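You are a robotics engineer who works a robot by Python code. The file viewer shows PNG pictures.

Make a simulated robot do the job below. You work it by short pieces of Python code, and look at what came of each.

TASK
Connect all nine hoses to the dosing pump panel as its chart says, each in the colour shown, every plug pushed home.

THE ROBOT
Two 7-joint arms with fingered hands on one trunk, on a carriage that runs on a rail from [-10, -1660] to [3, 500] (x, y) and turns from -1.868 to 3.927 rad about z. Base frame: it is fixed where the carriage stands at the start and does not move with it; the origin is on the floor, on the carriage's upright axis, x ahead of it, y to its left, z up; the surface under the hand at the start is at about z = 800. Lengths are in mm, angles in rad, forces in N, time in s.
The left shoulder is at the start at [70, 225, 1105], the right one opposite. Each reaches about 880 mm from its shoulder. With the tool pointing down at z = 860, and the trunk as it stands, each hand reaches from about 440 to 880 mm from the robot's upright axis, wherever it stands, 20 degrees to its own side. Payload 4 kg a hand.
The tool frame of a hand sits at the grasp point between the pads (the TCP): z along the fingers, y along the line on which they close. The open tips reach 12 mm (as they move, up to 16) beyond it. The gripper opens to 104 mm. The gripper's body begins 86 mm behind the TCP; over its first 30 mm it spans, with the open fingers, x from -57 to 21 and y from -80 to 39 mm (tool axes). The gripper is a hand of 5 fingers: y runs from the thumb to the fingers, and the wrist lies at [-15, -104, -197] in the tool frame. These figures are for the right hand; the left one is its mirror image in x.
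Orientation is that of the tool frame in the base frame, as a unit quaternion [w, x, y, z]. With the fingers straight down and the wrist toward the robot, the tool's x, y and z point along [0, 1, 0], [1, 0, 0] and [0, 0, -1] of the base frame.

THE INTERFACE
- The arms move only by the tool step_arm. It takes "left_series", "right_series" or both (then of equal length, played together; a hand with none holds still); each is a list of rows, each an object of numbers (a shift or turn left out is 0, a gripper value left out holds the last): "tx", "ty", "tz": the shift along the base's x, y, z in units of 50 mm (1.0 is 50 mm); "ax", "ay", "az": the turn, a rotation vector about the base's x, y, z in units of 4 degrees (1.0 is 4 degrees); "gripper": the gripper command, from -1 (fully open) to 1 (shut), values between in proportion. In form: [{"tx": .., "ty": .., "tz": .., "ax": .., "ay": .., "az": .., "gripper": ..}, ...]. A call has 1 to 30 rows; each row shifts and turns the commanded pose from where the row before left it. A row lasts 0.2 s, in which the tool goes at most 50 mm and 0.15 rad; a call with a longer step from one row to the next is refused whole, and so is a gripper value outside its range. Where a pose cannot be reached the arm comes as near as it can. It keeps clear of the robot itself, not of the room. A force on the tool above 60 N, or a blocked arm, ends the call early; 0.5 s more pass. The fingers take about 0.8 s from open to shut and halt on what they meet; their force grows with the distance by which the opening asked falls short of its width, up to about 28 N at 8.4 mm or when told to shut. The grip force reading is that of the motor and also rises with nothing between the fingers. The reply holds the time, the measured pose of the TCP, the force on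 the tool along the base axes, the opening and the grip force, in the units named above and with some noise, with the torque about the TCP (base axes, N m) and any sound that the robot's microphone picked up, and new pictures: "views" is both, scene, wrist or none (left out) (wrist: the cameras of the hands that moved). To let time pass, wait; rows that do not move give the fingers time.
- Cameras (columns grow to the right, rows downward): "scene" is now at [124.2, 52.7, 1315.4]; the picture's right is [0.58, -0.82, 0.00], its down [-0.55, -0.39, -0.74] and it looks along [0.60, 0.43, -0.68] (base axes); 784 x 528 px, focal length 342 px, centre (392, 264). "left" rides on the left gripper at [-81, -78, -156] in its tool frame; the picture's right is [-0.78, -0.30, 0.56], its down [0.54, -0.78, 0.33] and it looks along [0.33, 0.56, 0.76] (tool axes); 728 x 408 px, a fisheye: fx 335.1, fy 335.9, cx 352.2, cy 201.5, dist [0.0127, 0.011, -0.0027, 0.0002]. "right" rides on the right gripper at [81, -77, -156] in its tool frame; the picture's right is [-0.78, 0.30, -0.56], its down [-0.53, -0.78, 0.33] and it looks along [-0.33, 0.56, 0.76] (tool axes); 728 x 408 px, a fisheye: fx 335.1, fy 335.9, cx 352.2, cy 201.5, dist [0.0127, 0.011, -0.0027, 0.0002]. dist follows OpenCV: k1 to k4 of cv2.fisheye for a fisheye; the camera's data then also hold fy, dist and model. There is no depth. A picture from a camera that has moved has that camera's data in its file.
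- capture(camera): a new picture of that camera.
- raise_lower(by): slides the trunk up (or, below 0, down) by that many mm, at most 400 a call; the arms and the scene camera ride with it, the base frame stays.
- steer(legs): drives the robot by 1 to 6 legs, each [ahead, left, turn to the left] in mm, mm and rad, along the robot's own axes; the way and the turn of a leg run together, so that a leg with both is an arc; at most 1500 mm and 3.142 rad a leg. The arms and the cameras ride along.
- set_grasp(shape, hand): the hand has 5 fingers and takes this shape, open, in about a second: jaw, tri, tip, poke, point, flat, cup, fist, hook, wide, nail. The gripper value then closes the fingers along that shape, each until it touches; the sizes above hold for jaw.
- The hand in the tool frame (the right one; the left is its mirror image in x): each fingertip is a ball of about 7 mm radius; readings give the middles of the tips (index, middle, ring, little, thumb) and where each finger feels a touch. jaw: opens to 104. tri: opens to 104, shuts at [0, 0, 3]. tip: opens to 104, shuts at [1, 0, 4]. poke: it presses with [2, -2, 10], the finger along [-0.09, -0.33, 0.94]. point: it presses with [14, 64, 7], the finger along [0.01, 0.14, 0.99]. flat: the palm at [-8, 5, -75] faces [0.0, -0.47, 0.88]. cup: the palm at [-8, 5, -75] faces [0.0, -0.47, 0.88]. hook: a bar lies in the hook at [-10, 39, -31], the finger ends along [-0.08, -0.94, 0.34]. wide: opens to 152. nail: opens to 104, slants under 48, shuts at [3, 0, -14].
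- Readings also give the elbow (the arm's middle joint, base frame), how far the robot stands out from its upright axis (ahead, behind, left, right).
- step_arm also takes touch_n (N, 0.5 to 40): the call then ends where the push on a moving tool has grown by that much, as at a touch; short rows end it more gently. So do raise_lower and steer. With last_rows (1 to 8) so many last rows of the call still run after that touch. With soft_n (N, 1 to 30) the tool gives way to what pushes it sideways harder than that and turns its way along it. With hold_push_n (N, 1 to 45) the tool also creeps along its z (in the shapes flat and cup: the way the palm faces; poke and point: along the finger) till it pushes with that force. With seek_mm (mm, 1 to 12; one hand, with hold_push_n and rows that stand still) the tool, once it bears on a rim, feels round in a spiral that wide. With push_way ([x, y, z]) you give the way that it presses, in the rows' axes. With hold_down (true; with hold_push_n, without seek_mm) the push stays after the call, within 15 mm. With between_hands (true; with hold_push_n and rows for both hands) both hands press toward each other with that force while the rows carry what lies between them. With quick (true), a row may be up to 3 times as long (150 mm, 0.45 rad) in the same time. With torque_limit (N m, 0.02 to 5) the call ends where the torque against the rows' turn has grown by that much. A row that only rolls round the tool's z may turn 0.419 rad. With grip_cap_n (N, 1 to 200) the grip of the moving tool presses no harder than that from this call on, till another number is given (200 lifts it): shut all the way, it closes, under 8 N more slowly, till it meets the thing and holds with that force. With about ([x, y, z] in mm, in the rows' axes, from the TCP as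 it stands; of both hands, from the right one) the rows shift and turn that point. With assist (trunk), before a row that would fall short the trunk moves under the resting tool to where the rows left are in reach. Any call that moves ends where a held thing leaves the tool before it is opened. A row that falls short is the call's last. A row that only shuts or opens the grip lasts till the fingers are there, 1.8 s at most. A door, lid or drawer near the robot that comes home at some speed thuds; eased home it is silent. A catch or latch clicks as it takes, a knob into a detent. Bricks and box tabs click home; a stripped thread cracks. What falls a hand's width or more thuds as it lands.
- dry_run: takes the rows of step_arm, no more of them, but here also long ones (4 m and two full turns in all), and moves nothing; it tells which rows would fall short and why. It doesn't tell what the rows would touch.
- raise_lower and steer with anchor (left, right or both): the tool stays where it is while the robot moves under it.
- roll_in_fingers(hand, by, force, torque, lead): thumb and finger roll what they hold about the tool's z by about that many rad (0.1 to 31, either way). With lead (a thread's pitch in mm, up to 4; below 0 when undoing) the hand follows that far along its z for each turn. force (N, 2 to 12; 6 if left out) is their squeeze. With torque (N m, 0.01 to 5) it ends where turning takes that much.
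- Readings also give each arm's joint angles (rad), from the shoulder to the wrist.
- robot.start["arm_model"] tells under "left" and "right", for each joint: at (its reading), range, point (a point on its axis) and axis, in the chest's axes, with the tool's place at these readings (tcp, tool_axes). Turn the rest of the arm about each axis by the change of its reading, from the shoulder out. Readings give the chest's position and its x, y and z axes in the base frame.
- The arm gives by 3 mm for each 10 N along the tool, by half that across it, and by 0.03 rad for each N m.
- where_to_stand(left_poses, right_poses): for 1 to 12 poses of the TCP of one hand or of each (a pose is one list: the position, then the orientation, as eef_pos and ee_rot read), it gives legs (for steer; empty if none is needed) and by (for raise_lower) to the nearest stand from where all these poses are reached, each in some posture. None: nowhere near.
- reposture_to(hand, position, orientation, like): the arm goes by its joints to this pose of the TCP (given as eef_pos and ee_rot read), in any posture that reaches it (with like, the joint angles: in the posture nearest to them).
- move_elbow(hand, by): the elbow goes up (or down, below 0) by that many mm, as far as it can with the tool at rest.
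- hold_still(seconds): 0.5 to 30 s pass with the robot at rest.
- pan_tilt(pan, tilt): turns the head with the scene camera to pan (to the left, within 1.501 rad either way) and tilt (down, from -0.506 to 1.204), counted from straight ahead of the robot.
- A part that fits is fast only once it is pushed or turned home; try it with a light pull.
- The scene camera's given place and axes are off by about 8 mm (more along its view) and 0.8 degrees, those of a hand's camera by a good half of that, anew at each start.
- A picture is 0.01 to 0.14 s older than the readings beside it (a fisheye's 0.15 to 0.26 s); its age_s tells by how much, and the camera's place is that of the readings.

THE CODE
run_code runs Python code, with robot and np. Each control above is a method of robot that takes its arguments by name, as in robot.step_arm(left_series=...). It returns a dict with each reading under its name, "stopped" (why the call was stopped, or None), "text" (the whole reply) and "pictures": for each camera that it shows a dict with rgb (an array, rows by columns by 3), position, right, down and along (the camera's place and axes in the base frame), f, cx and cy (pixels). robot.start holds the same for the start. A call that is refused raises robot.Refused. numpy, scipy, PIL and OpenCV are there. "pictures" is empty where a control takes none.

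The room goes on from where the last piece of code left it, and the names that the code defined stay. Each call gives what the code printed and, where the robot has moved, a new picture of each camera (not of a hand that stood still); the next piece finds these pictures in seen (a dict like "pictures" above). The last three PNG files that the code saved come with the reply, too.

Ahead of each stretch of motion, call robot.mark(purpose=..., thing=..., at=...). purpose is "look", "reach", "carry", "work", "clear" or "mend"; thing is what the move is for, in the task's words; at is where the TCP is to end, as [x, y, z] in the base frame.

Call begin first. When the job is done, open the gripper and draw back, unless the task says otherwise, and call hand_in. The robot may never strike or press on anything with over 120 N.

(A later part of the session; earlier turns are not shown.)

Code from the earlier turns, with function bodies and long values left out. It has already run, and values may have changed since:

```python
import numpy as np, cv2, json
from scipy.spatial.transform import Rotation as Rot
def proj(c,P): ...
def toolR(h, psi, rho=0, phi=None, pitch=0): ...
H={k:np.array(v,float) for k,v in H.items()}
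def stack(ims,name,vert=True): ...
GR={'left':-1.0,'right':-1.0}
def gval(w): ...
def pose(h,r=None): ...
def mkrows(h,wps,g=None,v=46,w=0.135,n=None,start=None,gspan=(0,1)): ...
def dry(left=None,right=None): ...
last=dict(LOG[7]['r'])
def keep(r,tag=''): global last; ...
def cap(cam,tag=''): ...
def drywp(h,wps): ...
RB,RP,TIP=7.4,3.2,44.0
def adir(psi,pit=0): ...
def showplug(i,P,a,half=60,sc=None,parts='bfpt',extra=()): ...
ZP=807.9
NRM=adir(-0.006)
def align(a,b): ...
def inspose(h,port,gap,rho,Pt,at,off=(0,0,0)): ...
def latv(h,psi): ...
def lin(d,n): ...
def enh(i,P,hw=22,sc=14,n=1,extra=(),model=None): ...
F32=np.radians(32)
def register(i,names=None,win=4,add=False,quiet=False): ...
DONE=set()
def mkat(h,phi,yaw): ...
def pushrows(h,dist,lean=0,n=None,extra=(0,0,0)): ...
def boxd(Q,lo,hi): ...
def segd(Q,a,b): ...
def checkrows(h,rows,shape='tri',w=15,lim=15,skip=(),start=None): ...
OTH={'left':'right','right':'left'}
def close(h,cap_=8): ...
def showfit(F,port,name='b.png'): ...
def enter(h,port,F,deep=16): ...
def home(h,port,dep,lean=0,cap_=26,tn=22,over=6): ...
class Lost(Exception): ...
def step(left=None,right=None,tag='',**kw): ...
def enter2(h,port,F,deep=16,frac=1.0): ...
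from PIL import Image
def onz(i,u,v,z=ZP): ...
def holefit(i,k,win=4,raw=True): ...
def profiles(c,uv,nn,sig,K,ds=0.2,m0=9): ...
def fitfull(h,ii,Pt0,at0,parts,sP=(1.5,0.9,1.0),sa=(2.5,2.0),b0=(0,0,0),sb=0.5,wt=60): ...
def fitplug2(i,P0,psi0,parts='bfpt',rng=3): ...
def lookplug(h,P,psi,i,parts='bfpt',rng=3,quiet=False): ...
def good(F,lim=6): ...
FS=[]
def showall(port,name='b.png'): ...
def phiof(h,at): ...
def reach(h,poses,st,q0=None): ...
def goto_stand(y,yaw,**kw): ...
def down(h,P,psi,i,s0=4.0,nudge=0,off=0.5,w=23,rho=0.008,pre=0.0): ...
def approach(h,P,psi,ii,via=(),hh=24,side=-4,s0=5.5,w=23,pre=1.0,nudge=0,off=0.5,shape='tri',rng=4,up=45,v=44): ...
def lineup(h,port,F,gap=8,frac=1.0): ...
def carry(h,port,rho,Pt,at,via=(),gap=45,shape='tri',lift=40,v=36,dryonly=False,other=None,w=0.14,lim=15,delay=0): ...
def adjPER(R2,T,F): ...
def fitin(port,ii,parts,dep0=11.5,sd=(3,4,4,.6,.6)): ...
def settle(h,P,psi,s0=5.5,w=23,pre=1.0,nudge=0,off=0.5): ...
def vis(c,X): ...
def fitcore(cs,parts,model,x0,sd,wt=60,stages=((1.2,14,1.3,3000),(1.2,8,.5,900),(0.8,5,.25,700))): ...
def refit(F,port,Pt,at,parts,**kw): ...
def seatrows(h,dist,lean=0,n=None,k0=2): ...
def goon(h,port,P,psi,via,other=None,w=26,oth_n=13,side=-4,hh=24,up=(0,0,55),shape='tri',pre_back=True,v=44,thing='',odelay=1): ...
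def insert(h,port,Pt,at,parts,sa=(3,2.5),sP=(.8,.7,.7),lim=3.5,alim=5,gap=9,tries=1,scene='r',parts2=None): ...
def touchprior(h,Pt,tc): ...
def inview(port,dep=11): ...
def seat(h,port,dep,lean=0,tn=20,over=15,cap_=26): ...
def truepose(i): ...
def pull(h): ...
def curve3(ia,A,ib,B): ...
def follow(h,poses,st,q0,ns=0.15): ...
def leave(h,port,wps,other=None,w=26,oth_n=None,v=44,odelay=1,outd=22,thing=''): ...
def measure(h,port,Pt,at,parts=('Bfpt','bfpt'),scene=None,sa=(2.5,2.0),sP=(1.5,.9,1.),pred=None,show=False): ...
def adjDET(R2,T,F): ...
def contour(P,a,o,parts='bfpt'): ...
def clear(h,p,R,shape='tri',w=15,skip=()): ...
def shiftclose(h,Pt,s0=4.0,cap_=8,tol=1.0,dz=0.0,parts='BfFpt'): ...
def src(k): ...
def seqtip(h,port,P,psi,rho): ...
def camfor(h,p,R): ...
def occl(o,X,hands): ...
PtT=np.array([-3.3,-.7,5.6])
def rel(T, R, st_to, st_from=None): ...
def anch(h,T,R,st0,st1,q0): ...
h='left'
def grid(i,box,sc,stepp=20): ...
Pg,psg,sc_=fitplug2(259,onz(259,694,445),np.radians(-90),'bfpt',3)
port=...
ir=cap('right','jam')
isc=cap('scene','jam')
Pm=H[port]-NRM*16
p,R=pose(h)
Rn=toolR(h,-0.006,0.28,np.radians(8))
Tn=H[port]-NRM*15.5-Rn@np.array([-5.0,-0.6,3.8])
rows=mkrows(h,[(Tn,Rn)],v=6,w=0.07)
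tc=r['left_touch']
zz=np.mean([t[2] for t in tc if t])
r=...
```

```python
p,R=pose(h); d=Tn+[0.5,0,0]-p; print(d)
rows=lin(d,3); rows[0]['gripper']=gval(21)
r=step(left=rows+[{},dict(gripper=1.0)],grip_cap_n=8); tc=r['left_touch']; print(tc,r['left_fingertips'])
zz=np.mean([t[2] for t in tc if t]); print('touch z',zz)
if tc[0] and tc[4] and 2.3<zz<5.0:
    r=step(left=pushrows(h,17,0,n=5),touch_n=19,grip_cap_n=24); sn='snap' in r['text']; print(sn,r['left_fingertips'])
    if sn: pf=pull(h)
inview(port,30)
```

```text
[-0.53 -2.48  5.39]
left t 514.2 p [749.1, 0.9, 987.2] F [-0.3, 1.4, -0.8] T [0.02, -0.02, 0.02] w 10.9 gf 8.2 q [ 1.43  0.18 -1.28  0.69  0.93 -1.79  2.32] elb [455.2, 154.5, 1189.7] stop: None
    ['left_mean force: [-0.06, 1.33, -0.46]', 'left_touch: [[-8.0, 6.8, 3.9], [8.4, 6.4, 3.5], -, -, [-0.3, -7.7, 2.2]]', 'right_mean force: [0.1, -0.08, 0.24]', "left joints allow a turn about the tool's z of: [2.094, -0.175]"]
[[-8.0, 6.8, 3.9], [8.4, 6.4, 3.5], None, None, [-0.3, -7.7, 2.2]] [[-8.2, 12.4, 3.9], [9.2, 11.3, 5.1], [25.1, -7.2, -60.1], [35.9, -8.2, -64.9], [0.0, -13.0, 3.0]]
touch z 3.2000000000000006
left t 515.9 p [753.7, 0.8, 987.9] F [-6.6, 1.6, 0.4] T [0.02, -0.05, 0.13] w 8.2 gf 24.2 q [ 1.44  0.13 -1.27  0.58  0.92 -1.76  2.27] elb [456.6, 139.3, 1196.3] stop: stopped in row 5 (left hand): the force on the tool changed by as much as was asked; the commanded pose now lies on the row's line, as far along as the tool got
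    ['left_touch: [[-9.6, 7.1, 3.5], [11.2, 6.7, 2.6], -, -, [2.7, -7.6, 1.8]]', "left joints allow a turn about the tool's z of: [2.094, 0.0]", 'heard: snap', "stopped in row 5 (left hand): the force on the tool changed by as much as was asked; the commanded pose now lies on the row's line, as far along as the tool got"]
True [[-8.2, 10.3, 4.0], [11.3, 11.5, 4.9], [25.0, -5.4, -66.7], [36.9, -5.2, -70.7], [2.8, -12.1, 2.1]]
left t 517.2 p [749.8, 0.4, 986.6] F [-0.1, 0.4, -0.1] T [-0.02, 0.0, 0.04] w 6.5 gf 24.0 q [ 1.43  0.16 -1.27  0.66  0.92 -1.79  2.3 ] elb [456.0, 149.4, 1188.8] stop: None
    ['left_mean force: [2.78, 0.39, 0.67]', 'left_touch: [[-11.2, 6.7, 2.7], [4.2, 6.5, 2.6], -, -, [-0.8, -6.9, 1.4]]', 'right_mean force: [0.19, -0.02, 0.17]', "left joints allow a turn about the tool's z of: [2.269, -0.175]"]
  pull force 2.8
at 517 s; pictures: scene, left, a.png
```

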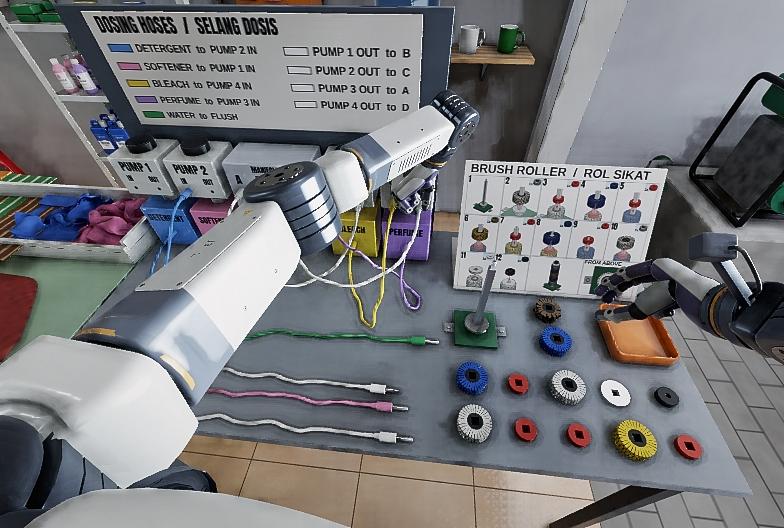

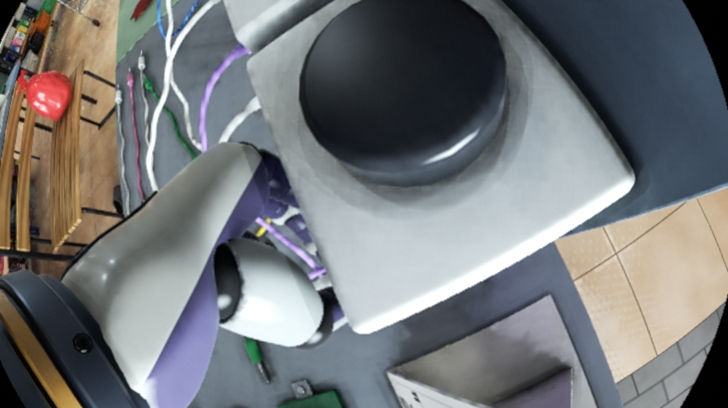

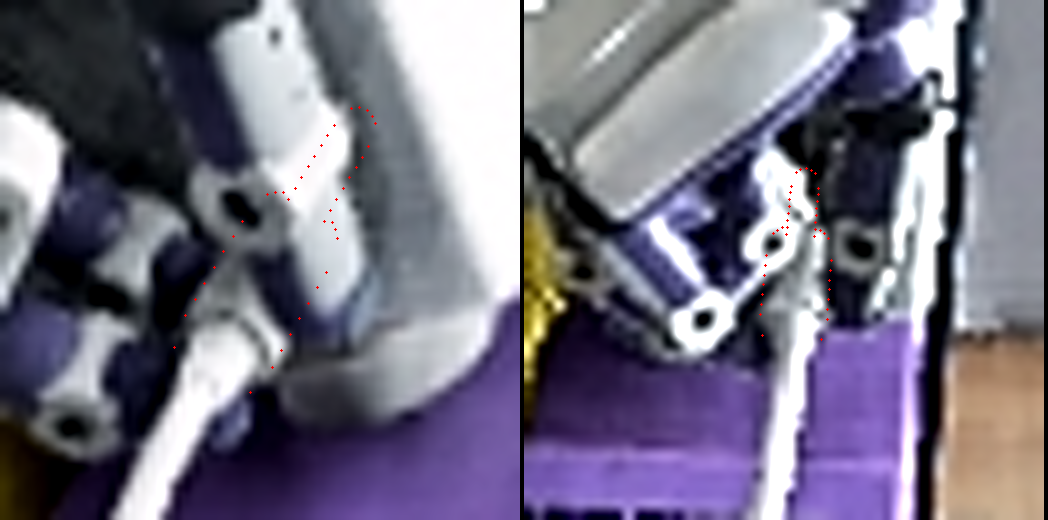

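```python
DONE.add('4O')
def handpts(h,shape,w):
    t=w/2+7; L=[]
    for x in ((9,-9) if shape=='tri' else (1,)):
        L+=[(x,t,3.7,7),(x,t+12,-13,8),(x,t+22,-29,10),(x*.8,31,-52,10),(8 if x>0 else -9,25,-70,12)]
    if shape!='tri': L+=[(-11,12,-29,8),(-12,30,-28,8),(-10,25,-70,12)]
    L+=[(0,-t,3,7.5),(1,-t-10,-20,9),(5,-t/2-32,-50,11),(8,-42,-78,14),(-28,12,-35,8),(-32,28,-34,8),(-46,20,-44,8),(-15,5,-90,33),(-40,0,-85,16),(-15,-35,-110,34),(-15,-60,-138,36),(-15,-104,-197,56),(82,-87,-163,19),(55,-85,-160,8),(30,-82,-158,8)]
    L=np.array(L,float)
    if h=='left': L[:,0]*=-1
    return L
mid=(np.array([490,-5,925.]),toolR(h,np.radians(-80),0.1,np.radians(30)))
r=leave(h,'4O',[(np.array([580,-20,1020.]),toolR(h,-0.7,0.25,np.radians(20)),60),mid],w=21,thing='white hose plug in PUMP 4 OUT')
if r is not None and not r['stopped']:
    keep(robot.set_grasp(shape='tip',hand='left')); GR['left']=-1.0
    il=cap('left','far'); register(il,win=6); isc=cap('scene','far'); register(isc,win=3); ir=cap('right','far'); register(ir,win=4)
```

```text
rows 16 ['n/a'] near: {'panel': (3.0, 0, 0), '4I': (5.0, 2, 0)}
every row is in reach
left t 521.5 p [488.5, -3.7, 924.0] F [-0.1, 0.4, -0.2] T [-0.02, -0.02, 0.0] w 23.0 gf 0.2 q [ 1.19  0.94 -1.64  2.29  0.44 -1.2   2.19] elb [379.7, 404.6, 1146.9] stop: None
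    ["left joints allow a turn about the tool's z of: [6.283, -1.396]"]
  reg 291 left ['B', 'C', 'F', 'SOF', 'WAT'] shift [0.11 0.18 0.58] rot [ 0.48 -0.04  0.08] rms 0.12
  reg 292 scene ['1I', '1O', '2O', 'B', 'C', 'F', 'SOF', 'WAT'] shift [0.16 0.1  0.1 ] rot [ 0.38  0.02 -0.25] rms 0.08
  reg 293 right ['WAT'] shift [0.28 0.24 0.67] rot [ 0.48 -0.61  0.6 ] rms 0.07
at 522 s; pictures: scene, left
```

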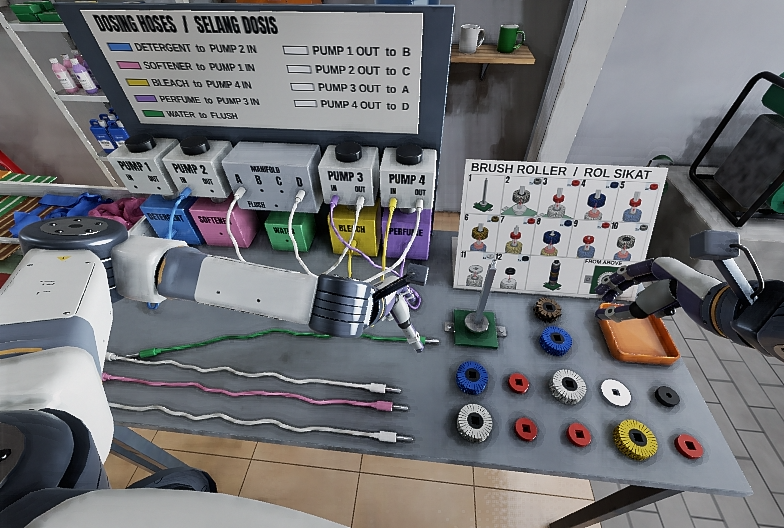

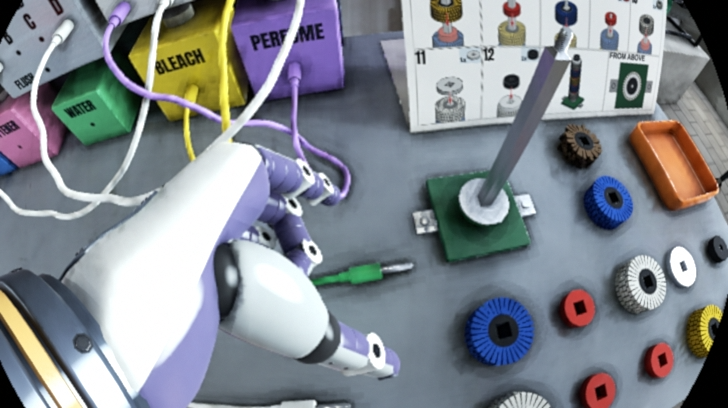

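```python
stack([grid(284,(210,170,440,340),4),grid(291,(0,0,240,240),3)],'a.png',False)
stack([grid(293,(0,60,200,320),4),grid(272,(210,170,440,340),4)],'b.png',False)
```

```text
at 522 s; pictures: a.png, b.png
```

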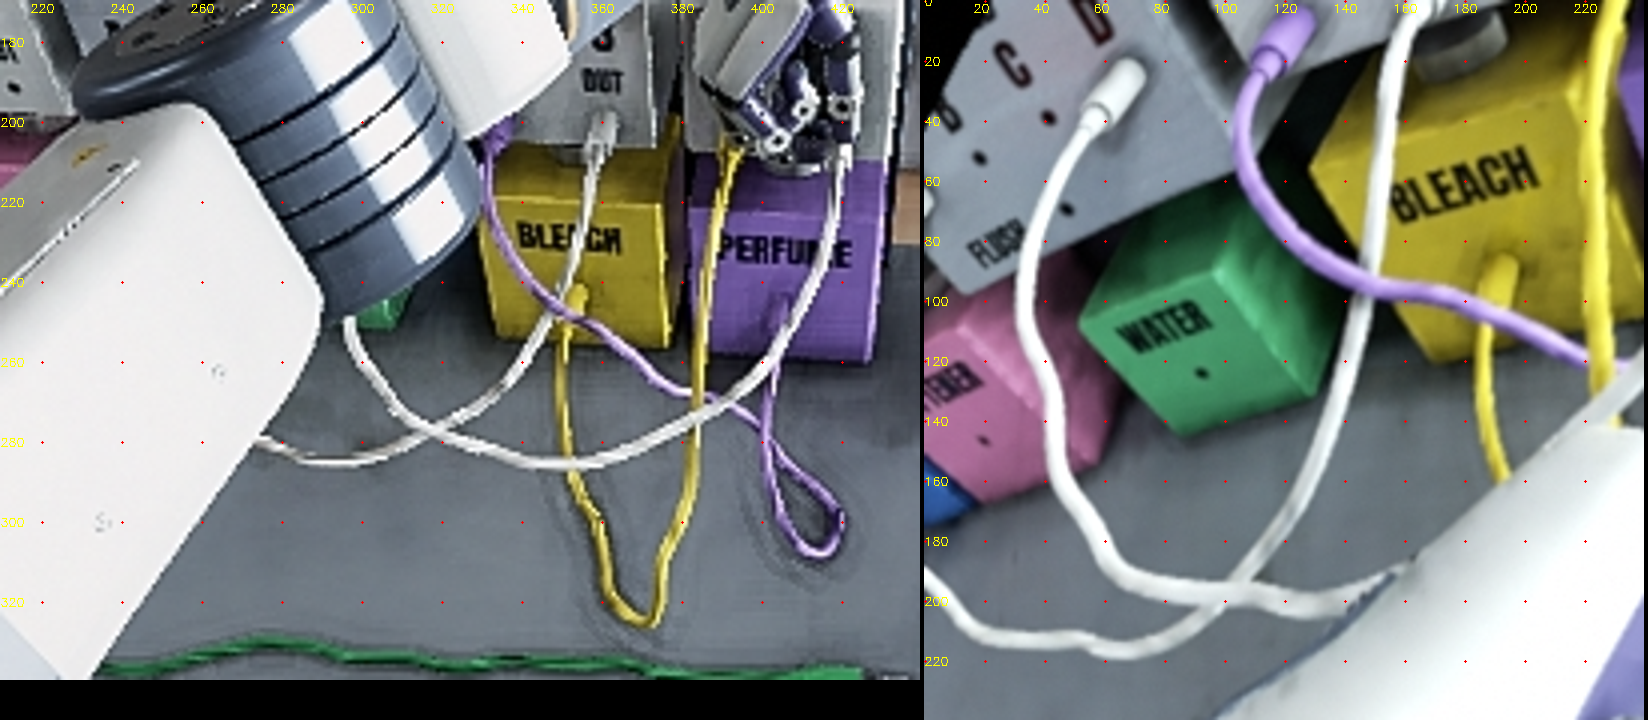

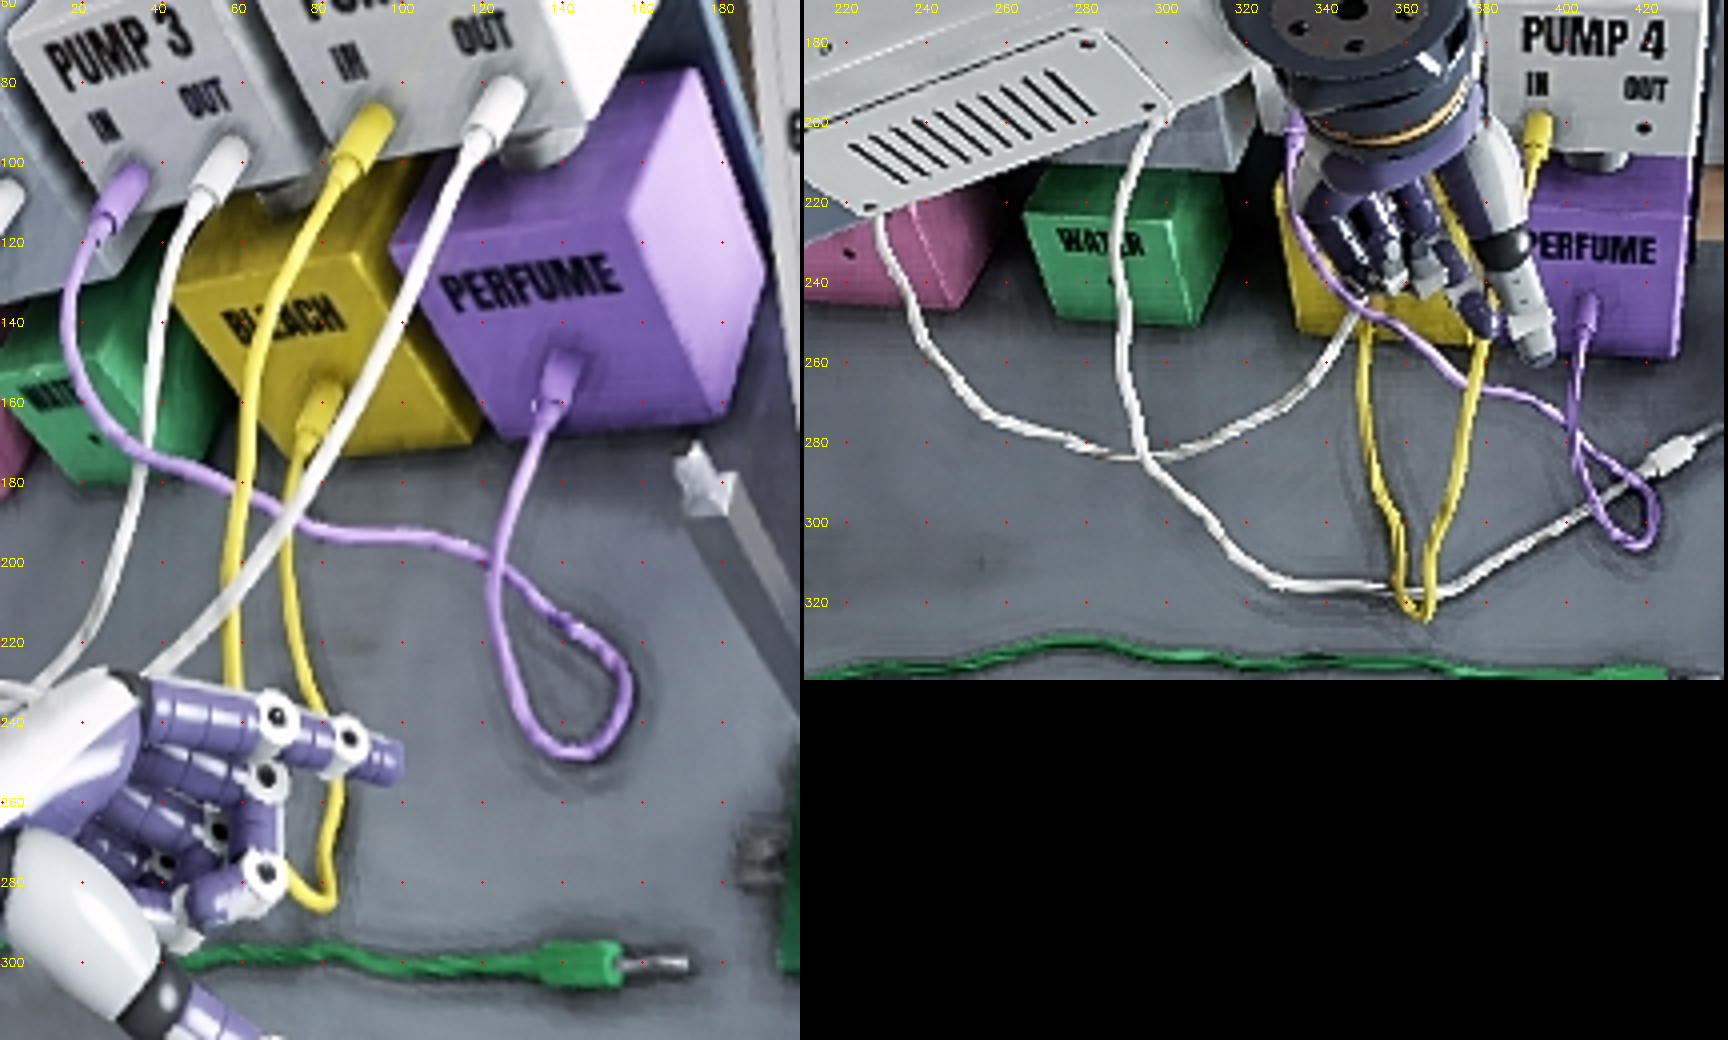

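```python
W1=curve3(272,[(228,224),(235,240),(240,255),(255,272),(275,279),(292,284),(315,279),(333,268),(343,255)],259,[(478,246),(475,275),(478,295),(488,320),(505,338),(530,349),(548,349),(585,340),(602,326),(612,310)]); print(W1.round())
W2=curve3(291,[(50,48),(36,80),(38,120),(44,160),(62,190),(100,197),(130,202),(155,193)],284,[(299,198),(292,215),(293,235),(297,252),(305,268),(318,278),(335,283),(352,286),(375,279),(398,262),(415,238),(420,215)]); print(W2.round())
P,psi,sc_=fitplug2(il,Pg,psg,'bfpt',2); print(P,np.degrees(psi),sc_)
```

```text
[[661. 407. 979.]
 [647. 397. 947.]
 [619. 379. 930.]
 [599. 347. 900.]
 [627. 325. 848.]
 [580. 260. 892.]
 [609. 219. 879.]
 [621. 178. 906.]
 [641. 157. 928.]]
[[ 725.  274.  995.]
 [ 678.  270.  989.]
 [ 637.  257.  971.]
 [ 593.  233.  960.]
 [ 563.  203.  952.]
 [ 484.   63. 1036.]
 [ 517.   97.  984.]
 [ 544.  108.  950.]]
[520.77 -16.5  807.9 ] -89.3024783225935 0.47587538755654324
at 522 s; pictures: none, as the robot has not moved
```

```python
THING='green hose plug to WATER'; port='WAT'; PHI=np.radians(34)
W1=np.array([(728,417,995),(690,413,989),(661,405,970),(640,392,942),(619,376,920),(602,347,897),(598,310,882),(598,265,875),(607,219,880),(621,178,906),(641,157,928),(690,140,975),(728,135,986)],float)
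W2=np.array([(728,273,995),(678,270,989),(637,257,971),(593,233,960),(563,203,952),(548,150,946),(560,90,948),(600,40,958),(660,10,978),(726,1,987)],float)
def densify(L,n=8): return np.vstack([np.linspace(L[k],L[k+1],n,endpoint=False) for k in range(len(L)-1)])
def hoseocc(o,X,hoses):
    Q=np.vstack([densify(L) for L in hoses]); out=[]
    for x in X:
        d=x-o; L=np.linalg.norm(d); d/=L; t=np.clip((Q-o)@d,0,L); out.append(round(float(np.linalg.norm(Q-o-np.outer(t,d),axis=1).min()-4)))
    return out
at=mkat(h,30,-4); T,Ri=inspose(h,port,12,0.35,PtT,at); X=[H[port]-NRM*d for d in (0,12,22,32,42,55,68)]
for Ts,hd in (((490,60,1000),1.0),((480,30,1030),1.0),((500,20,1060),1.1),((470,90,960),1.0),((450,60,940),1.0),((540,60,1040),1.1),((460,0,960),1.0)):
    Rs=toolR('right',hd,0,phi=F32); c_=camfor('right',np.array(Ts,float),Rs)
    print(Ts,c_['position'].round(),proj(c_,H[port]).round(),round(np.linalg.norm(c_['position']-H[port])),occl(c_['position'],X,[(h,T,Ri,'tip',15),('right',np.array(Ts,float),Rs,'tri',26)]),hoseocc(c_['position'],X,[W1,W2]))
Rg=toolR(h,psi); Tp=np.array([P[0],P[1],ZP+4+26])-adir(psi)*4-5*latv(h,psi)
rows=mkrows(h,[(Tp+[-8,-6,30],Rg,25),(Tp,Rg)],g=gval(24),gspan=(0,0.7),v=30)
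if checkrows(h,rows,'tip',30,lim=25):
    robot.mark(purpose="reach",thing="green hose plug",at=[float(P[0]),float(P[1]),812.])
    step(left=rows); ip=cap(h,'pre'); P,psi=lookplug(h,P,psi,ip)
    i0=down(h,P,psi,ip,s0=5.5,pre=0.0,off=0.3,w=23); P,psi=lookplug(h,P,psi,i0,parts='Bfpt',rng=1.5); p,R=truepose(i0); Pt=R.T@(P-p); print('s',Pt@mkat(h,34,0))
    Image.fromarray(showplug(i0,P,adir(psi))).save('a.png')
```

```text
(490, 60, 1000) [ 414.   88. 1175.] [108. 170.] 552 [19, 14, 9, 2, -4, -1, 8] [4, 0, -2, -1, 1, 5, 10]
(480, 30, 1030) [ 404.   58. 1205.] [102. 181.] 591 [22, 16, 11, 4, -3, -1, 8] [10, 6, 3, -1, -2, 1, 5]
(500, 20, 1060) [ 422.   40. 1235.] [121. 185.] 609 [26, 19, 13, 6, -1, -3, 6] [15, 11, 9, 5, 2, -3, 0]
(470, 90, 960) [ 394.  118. 1135.] [116. 138.] 529 [13, 10, 4, -2, -4, 1, 9] [1, 4, 7, 10, 13, 17, 21]
(450, 60, 940) [ 374.   88. 1115.] [ 96. 123.] 547 [17, 10, 5, 0, -1, 0, 9] [-1, -3, 1, 5, 8, 14, 19]
(540, 60, 1040) [ 462.   80. 1215.] [131. 195.] 553 [25, 19, 13, 7, -1, -4, 5] [10, 7, 5, 2, -1, -1, 3]
(460, 0, 960) [ 384.   28. 1135.] [ 69. 146.] 580 [24, 16, 10, 5, 0, -1, 8] [21, 17, 13, 9, 5, 0, -2]
  rows 5 ['every row is in reach'] near: {}
left t 523.9 p [517.5, -13.7, 837.6] F [0.0, -0.1, 0.2] T [0.01, -0.01, -0.03] w 25.8 gf 0.0 q [ 1.02  0.91 -1.71  2.02  0.09 -0.82  2.2 ] elb [369.7, 401.6, 1113.1] stop: None
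    ["left joints allow a turn about the tool's z of: [5.934, -2.094]"]
  no holes in 294
  plug [519.68 -16.96 807.9 ] psi -88.7 sc 0.52 in tool [13.68  4.15 27.13] bias [-2.03  0.31  0.46]
left t 525.3 p [520.8, -12.0, 815.8] F [-1.6, -0.3, 1.6] T [0.09, -0.02, 0.0] w 21.7 gf 0.2 q [ 0.96  0.89 -1.7   1.96  0.05 -0.78  2.22] elb [365.0, 400.3, 1100.7] stop: None
    ["left joints allow a turn about the tool's z of: [5.934, -2.094]"]
left t 526.8 p [521.7, -11.1, 812.2] F [0.3, -1.0, 0.5] T [0.07, -0.04, -0.04] w 22.4 gf 0.0 q [ 0.95  0.89 -1.69  1.95  0.04 -0.78  2.22] elb [365.8, 396.7, 1097.0] stop: stopped in row 5 (left hand): the force on the tool changed by as much as was asked; the commanded pose now lies on the row's line, as far along as the tool got
    ["left joints allow a turn about the tool's z of: [5.934, -2.094]", "stopped in row 5 (left hand): the force on the tool changed by as much as was asked; the commanded pose now lies on the row's line, as far along as the tool got"]
  no holes in 295
  plug [520.86 -15.99 807.9 ] psi -88.4 sc 0.53 in tool [-1.57  0.02  7.75] bias [-0.94  0.74  1.26]
s 5.6358626979815725
at 527 s; pictures: scene, left, a.png
```

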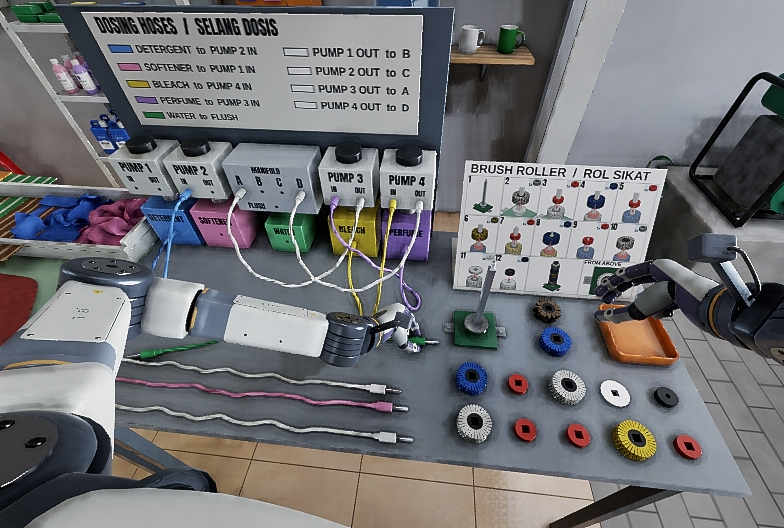

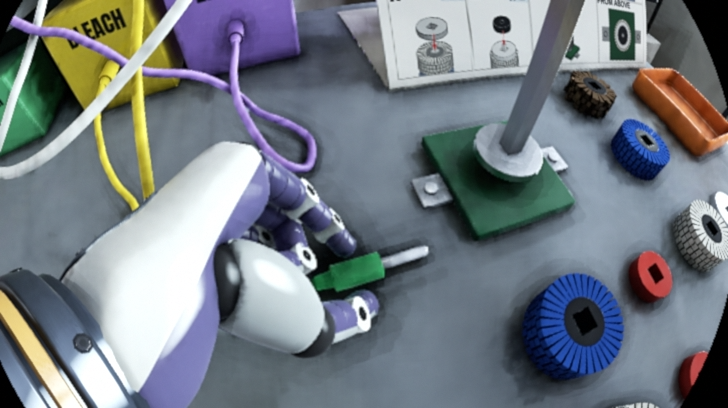

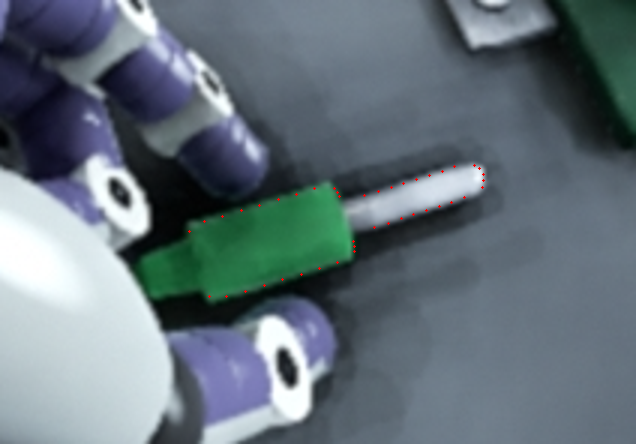

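```python
sideR=(np.array([465,5,960.]),toolR('right',1.0,0,phi=F32))
via=[(np.array([480,40,835.]),toolR(h,-1.25,0.1),30),(np.array([468,200,850.]),toolR(h,-0.7,0.25),50),(np.array([520,335,922.]),toolR(h,-0.12,0.35),45),(np.array([610,345,928.]),toolR(h,0,0.35,np.radians(31)),40),(np.array([698,346,908.]),toolR(h,0,0.35,np.radians(29)),25)]
def carry2(h,port,rho,Pt,at,via,gap,lift,v,w=0.14,other=None,delay=0,dryonly=False,shape='tip',back=0):
    p,R=pose(h); T,Ri=inspose(h,port,gap,rho,Pt,at); Th,Rh=inspose(h,port,-33,rho,Pt,mkat(h,36,0))
    wp=[(p+[0,0,lift],R,lift*.85)]+list(via)+[(T,Ri)]; rows=mkrows(h,wp,v=v,w=w); a={h:rows}
    if other is not None: a[OTH[h]]=[{}]*delay+mkrows(OTH[h],other,n=len(rows)-delay); assert len(a[OTH[h]])==len(rows)<=30
    if dryonly:
        print('  at entry',{k:x for k,x in clear(h,T+NRM*(gap+13),Ri,shape).items() if x[0]<15},'home',{k:x for k,x in clear(h,Th,Rh,shape).items() if x[0]<15}); drywp(h,[(w_[0],w_[1]) for w_ in wp]+[(Th,Rh)])
        checkrows(h,rows,shape,lim=20); print([l for l in dry(**a)['text'].split('\n') if 'fingertips' not in l]); return rows
    robot.mark(purpose="carry",thing=THING,at=[float(x) for x in Th]); return step(**a)
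def hoseclear(h,rows,hoses,shape='tip',w=15,plug=None):
    p,R=pose(h); S=handpts(h,shape,w); o=[]
    if plug is not None: S=np.vstack([S]+[np.r_[plug[0]+plug[1]*s_,r_] for s_,r_ in((-25,6),(-10,8),(5,8),(22,4),(40,4))])
    for x in rows:
        p=p+50*np.array([x.get(k,0) for k in('tx','ty','tz')]); R=Rot.from_rotvec(np.radians(4*np.array([x.get(k,0) for k in('ax','ay','az')]))).as_matrix()@R
        Q=p+S[:,:3]@R.T; o.append([int((np.linalg.norm(Q[:,None]-densify(L)[None],axis=2).min(1)-S[:,3]-4).min()) for L in hoses])
    return np.array(o).T
at=mkat(h,28,-4); rows=carry2(h,port,0.35,PtT,at,via,13,12,42,other=[sideR],delay=8,dryonly=True); print(hoseclear(h,rows,[W1,W2],plug=(PtT,at)))
```

```text
at entry {} home {'panel': (7.0, 0)}
['every row is in reach']
  rows 19 ['every row is in reach'] near: {}
['every row is in reach']
[[121 120 124 126 120 109 104  98  80  60  48  36  23   3  -7  -7 -16 -13  -4]
 [ 40  41  51  58  60  69  84  91  82  73  77  85  86  72  55  45  39  27  23]]
at 527 s; pictures: scene
```

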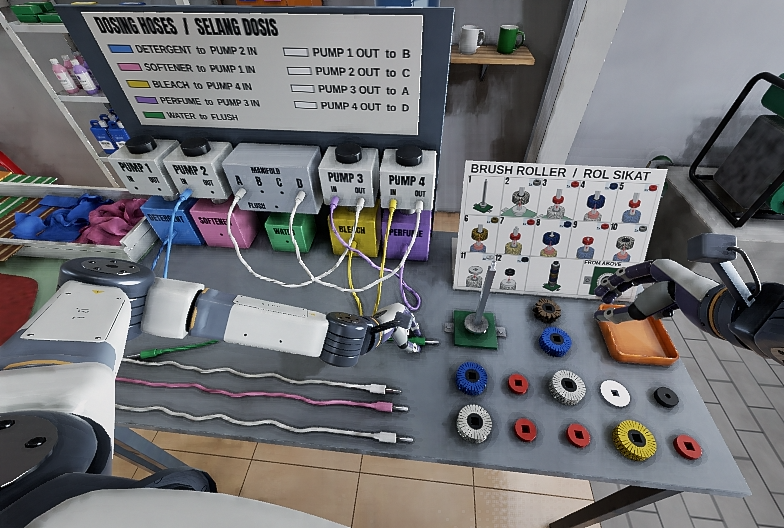

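```python
via=[(np.array([482,40,835.]),toolR(h,-1.25,0.1),30),(np.array([470,195,850.]),toolR(h,-0.7,0.25),50),(np.array([525,315,915.]),toolR(h,-0.12,0.3),45),(np.array([610,324,920.]),toolR(h,0,0.28,np.radians(31)),40),(np.array([698,330,900.]),toolR(h,0,0.28,np.radians(29)),25)]
rows=carry2(h,port,0.33,PtT,at,via,13,12,45,w=0.145,other=[sideR],delay=8,dryonly=True); hc=hoseclear(h,rows,[W1,W2],plug=(PtT,at)); print(hc)
assert hc.min()>-9
tc,Pt,at=shiftclose(h,Pt,s0=5.6,cap_=9,dz=1.5); print(tc,last['left_fingertips'])
dep=None; FS.clear()
try:
    assert tc and tc[0] and tc[4]
    at0=mkat(h,34,0); Pt=np.array([0,-1.0,6.5])+at0*(Pt@at0-6.5*at0[2]); at=mkat(h,28,-4)
    r=carry2(h,port,0.33,Pt,at,via,13,12,45,w=0.145,other=[sideR],delay=8)
    F=measure(h,port,Pt,at,parts=('Bfpt','rqt'),sa=(6,4),sP=(1.2,.8,1.0)); FS.append(F)
    if F['sc'].min()>0.33 and np.abs(F['d'][1:]).max()<5 and np.abs(F['ae']).max()<8:
        dep=enter2(h,port,F,frac=0.6)
finally: showall(port)
```

```text
at entry {} home {'panel': (7.0, 0)}
['every row is in reach']
  rows 18 ['every row is in reach'] near: {}
['every row is in reach']
[[121 120 123 124 118 107 102  95  73  53  40  27  12   0   0  -2 -10  -4]
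 [ 40  41  51  57  58  69  83  87  78  69  70  74  57  38  29  25  20  20]]
Traceback (most recent call last):
  File "code197", line 3, in <module>
    assert hc.min()>-9
           ^^^^^^^^^^^
AssertionError
at 527 s; pictures: scene
```

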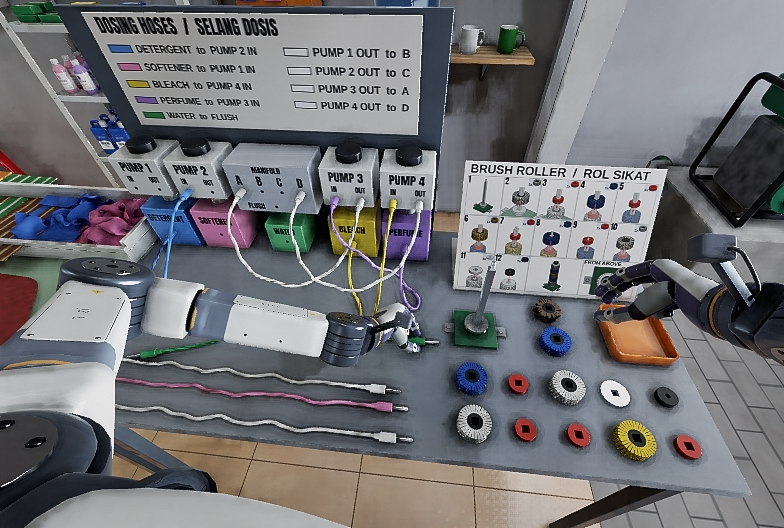

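```python
tc,Pt,at=shiftclose(h,Pt,s0=5.6,cap_=9,dz=1.5); print(tc,last['left_fingertips'])
dep=None; FS.clear()
try:
    assert tc and tc[0] and tc[4]
    at0=mkat(h,34,0); Pt=np.array([0,-1.0,6.5])+at0*(Pt@at0-6.5*at0[2]); at=mkat(h,28,-4)
    r=carry2(h,port,0.33,Pt,at,via,13,12,45,w=0.145,other=[sideR],delay=8)
    F=measure(h,port,Pt,at,parts=('Bfpt','rqt'),sa=(6,4),sP=(1.2,.8,1.0)); FS.append(F)
    if F['sc'].min()>0.33 and np.abs(F['d'][1:]).max()<5 and np.abs(F['ae']).max()<8:
        dep=enter2(h,port,F,frac=0.6)
finally: showall(port)
```

```text
left t 527.9 p [520.1, -11.6, 811.2] F [-0.4, 0.0, 4.5] T [0.12, 0.05, -0.02] w 9.2 gf 8.9 q [ 0.95  0.89 -1.69  1.95  0.04 -0.78  2.22] elb [365.8, 396.7, 1097.0] stop: None
    ['left_touch: [[-1.4, 4.7, 5.4], -, -, -, [0.9, -12.1, 5.4]]', "left joints allow a turn about the tool's z of: [5.934, -2.094]"]
  no holes in 296
  held [-2.69 -2.75  6.16] [-0.83 -0.03  0.56] s 5.7 sc 0.51
[[-1.4, 4.7, 5.4], None, None, None, [0.9, -12.1, 5.4]] [[-0.3, 10.9, 3.7], [9.0, -4.3, -48.3], [24.9, -7.0, -55.7], [36.2, -7.9, -62.2], [-1.2, -15.0, 2.8]]
left t 531.8 p [709.2, 348.5, 844.5] F [0.3, -0.5, 1.1] T [0.08, 0.08, 0.0] w 1.4 gf 3.6 q [ 1.02  1.07 -1.36  1.38  0.81 -1.21  2.62] elb [344.4, 441.9, 1145.6] stop: None
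    ['left_touch: [[0.0, 5.3, 6.3], -, -, -, [1.2, -9.4, 6.3]]', "left joints allow a turn about the tool's z of: [1.745, -1.222]", "right joints allow a turn about the tool's z of: [1.047, -6.283]"]
right t 531.8 p [465.6, 5.3, 958.8] F [-0.6, -0.5, 0.6] T [-0.04, 0.01, 0.01] w 25.0 gf 0.0 q [ 1.13  0.19 -1.57  2.04  0.31 -1.62  2.26] elb [296.6, -354.9, 1086.9] stop: None
    ['left_touch: [[0.0, 5.3, 6.3], -, -, -, [1.2, -9.4, 6.3]]', "left joints allow a turn about the tool's z of: [1.745, -1.222]", "right joints allow a turn about the tool's z of: [1.047, -6.283]"]
  reg 297 left ['WAT'] shift [-1.73  0.05 -0.51] rot [-0.14 -0.53  0.12] rms 0.05
  fit [ -1.35  -2.1    8.45  23.6  -15.75   1.25  -1.67  -0.08] sc [0.34 0.32]
  t 531.8 tip-hole [-12.91  -9.4    5.86] axis err deg [-9.27  7.82]
at 532 s; pictures: scene, right, left, b.png
```

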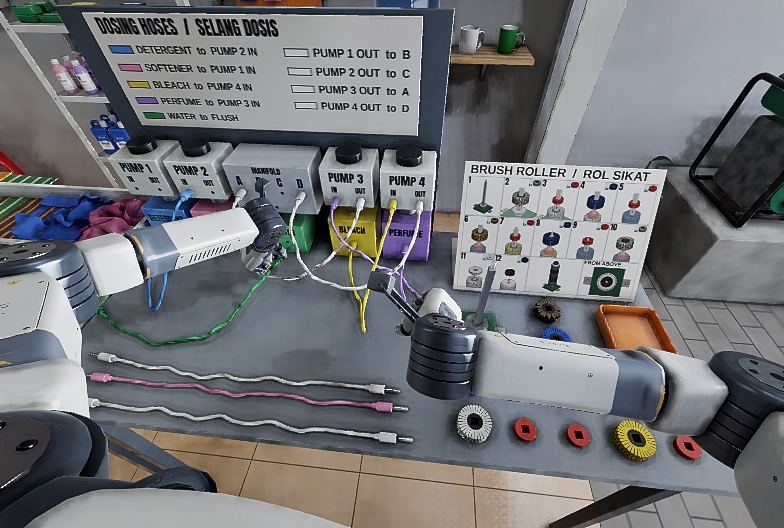

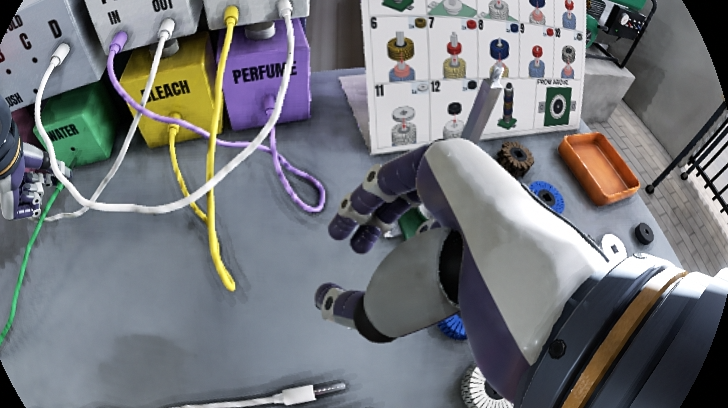

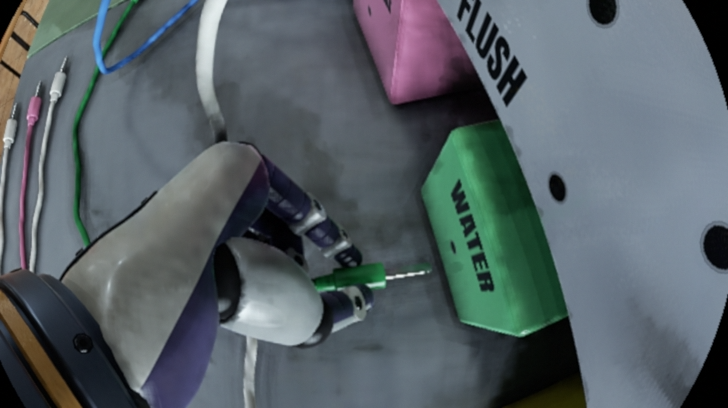

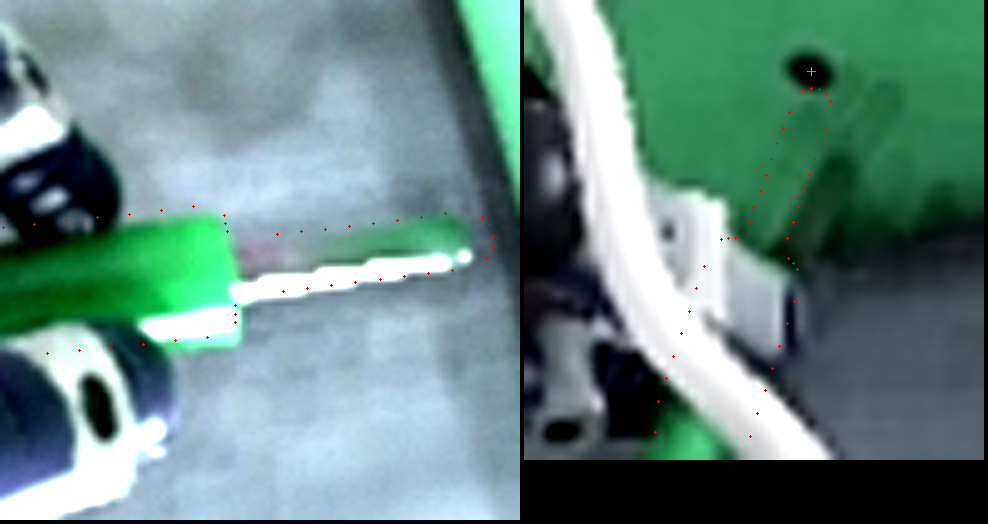

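```python
def multifit(h,port,ii,Pt,starts,parts,**kw):
    best=None
    for a0 in starts:
        G=fitfull(h,ii,Pt,mkat(h,*a0),parts,**kw)
        if best is None or G['sc'].sum()>best['sc'].sum(): best=G
    G=best; G['ii']=ii; G['d']=G['P']+G['a']*TIP-H[port]; G['ae']=np.degrees(G['a']-NRM)[1:]; print('  t',last['time'],'tip-hole',G['d'],G['ae']); return G
ii=[cap(h,'m'),cap('right','m')]; register(ii[0],names=['WAT','F','C','B'],win=7); register(ii[1],names=['WAT','B','C','F'],win=2.5,quiet=True)
F=multifit(h,port,ii,np.array([-1.0,-2.3,8.5]),[(36,-15),(44,-15)],['BfFpt','qt'],sP=(1.3,.9,1.2),sa=(4,3),sb=0.8); FS.append(F); showall(port)
print(last['left_gripper_width'],last.get('left_touch'))
```

```text
reg 299 left ['WAT', 'F'] shift [-1.24  0.37 -1.82] rot [-1.24  0.64 -0.18] rms 0.21
  fit [ -0.39  -2.34   9.09  38.05 -10.18  -0.22   0.26  -0.07] sc [0.38 0.53]
  fit [ -0.62  -2.39   8.56  38.89 -10.15  -0.16   0.28   0.08] sc [0.38 0.53]
  t 531.8 tip-hole [-14.43  -7.4   -7.84] [-8.63 -7.19]
1.4 [[0.0, 5.3, 6.3], None, None, None, [1.2, -9.4, 6.3]]
at 532 s; pictures: b.png
```

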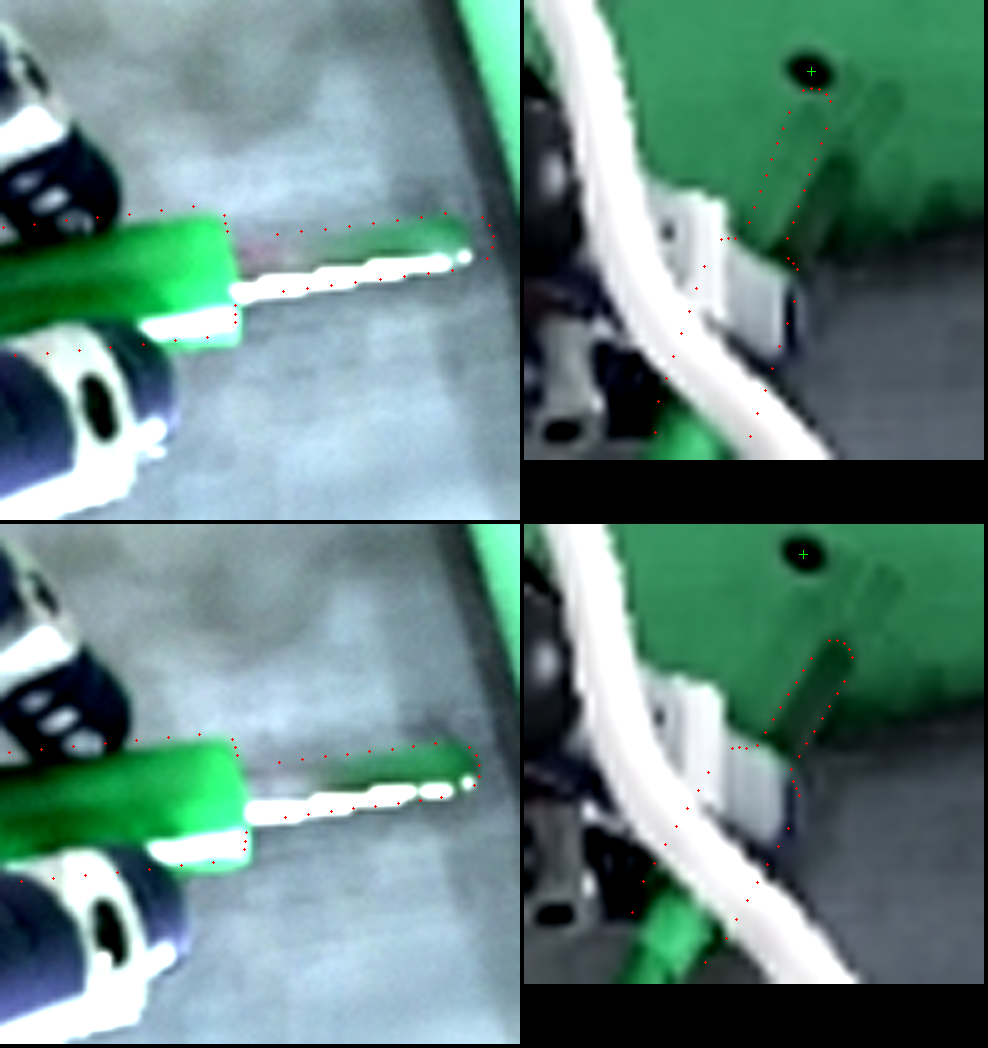

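```python
t0=last['time']; dep=None
try:
    D=Rot.from_rotvec(Rot.from_matrix(align(F['a'],NRM)).as_rotvec()*0.6).as_matrix(); R2=D@F['R']; T=H[port]+[0,0,1.5]-NRM*6-R2@(F['Pt']+F['at']*TIP)
    robot.mark(purpose="work",thing="green hose plug into WATER",at=[755.,347.,845.])
    r=step(left=mkrows(h,[(T,R2)],v=14,w=0.08,start=(F['p'],F['R'])))
    ii=[cap(h,'m'),cap('right','m')]; ob=register(ii[0],names=['WAT','F'],win=7); register(ii[1],names=['WAT','B','C','F'],win=2.5,quiet=True)
    G=multifit(h,port,ii,F['Pt'],[(F['x'][3]+2,F['x'][4]-1)],['BfFpt','qt'],sP=(.9,.7,.9),sa=(3.5,2.5),sb=0.8); FS.append(G)
    dr=G['R']@((G['Pt']+G['at']*TIP)-(F['Pt']+F['at']*TIP))/(last['time']-t0); print('drift mm/s',dr)
    if G['sc'].min()>0.3 and np.abs(G['d'][1:]).max()<6:
        g=-G['d']@NRM; c=-G['d']-np.clip(dr*0.6,-2.5,2.5); c[0]=min(1.5,max(g-3,0)); p0,_=pose(h)
        r=step(left=lin(c,1)+lin(NRM*(g-c[0]+16),int((g-c[0]+16)/4)),touch_n=3.5); dep=(pose(h)[0]-p0)@NRM-g; print('depth',dep)
finally: showall(port)
```

```text
left t 533.7 p [715.7, 350.7, 850.7] F [-0.2, 0.0, -0.3] T [0.05, 0.06, 0.0] w 1.9 gf 3.7 q [ 1.    1.07 -1.34  1.4   0.75 -1.23  2.76] elb [345.0, 440.7, 1138.5] stop: None
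    ['left_touch: [[0.3, 5.4, 5.2], -, -, -, [1.4, -9.0, 5.8]]', "left joints allow a turn about the tool's z of: [1.92, -0.873]"]
  reg 301 left ['WAT', 'F'] shift [-2.03  0.21 -0.2 ] rot [ 0.79 -1.04  0.28] rms 0.15
  fit [ -0.3   -2.25   9.08  38.54 -10.74   1.34  -1.08   0.5 ] sc [0.38 0.51]
  t 533.7 tip-hole [-5.79 -1.82  1.22] [-4.35 -3.42]
drift mm/s [-0.08 -0.25 -0.14]
left t 535.8 p [731.4, 352.2, 850.6] F [-0.8, -0.7, -0.3] T [0.0, -0.01, 0.04] w 1.4 gf 5.9 q [ 1.01  1.03 -1.33  1.32  0.76 -1.21  2.71] elb [354.4, 432.2, 1135.5] stop: stopped in row 6 (left hand): the force on the tool changed by as much as was asked; the commanded pose now lies on the row's line, as far along as the tool got
    ['left_touch: [[-0.3, 4.0, 5.9], -, -, -, [2.0, -9.1, 4.8]]', "left joints allow a turn about the tool's z of: [1.92, -1.047]", "stopped in row 6 (left hand): the force on the tool changed by as much as was asked; the commanded pose now lies on the row's line, as far along as the tool got"]
depth 9.914338194928234
at 536 s; pictures: scene, left, b.png
```

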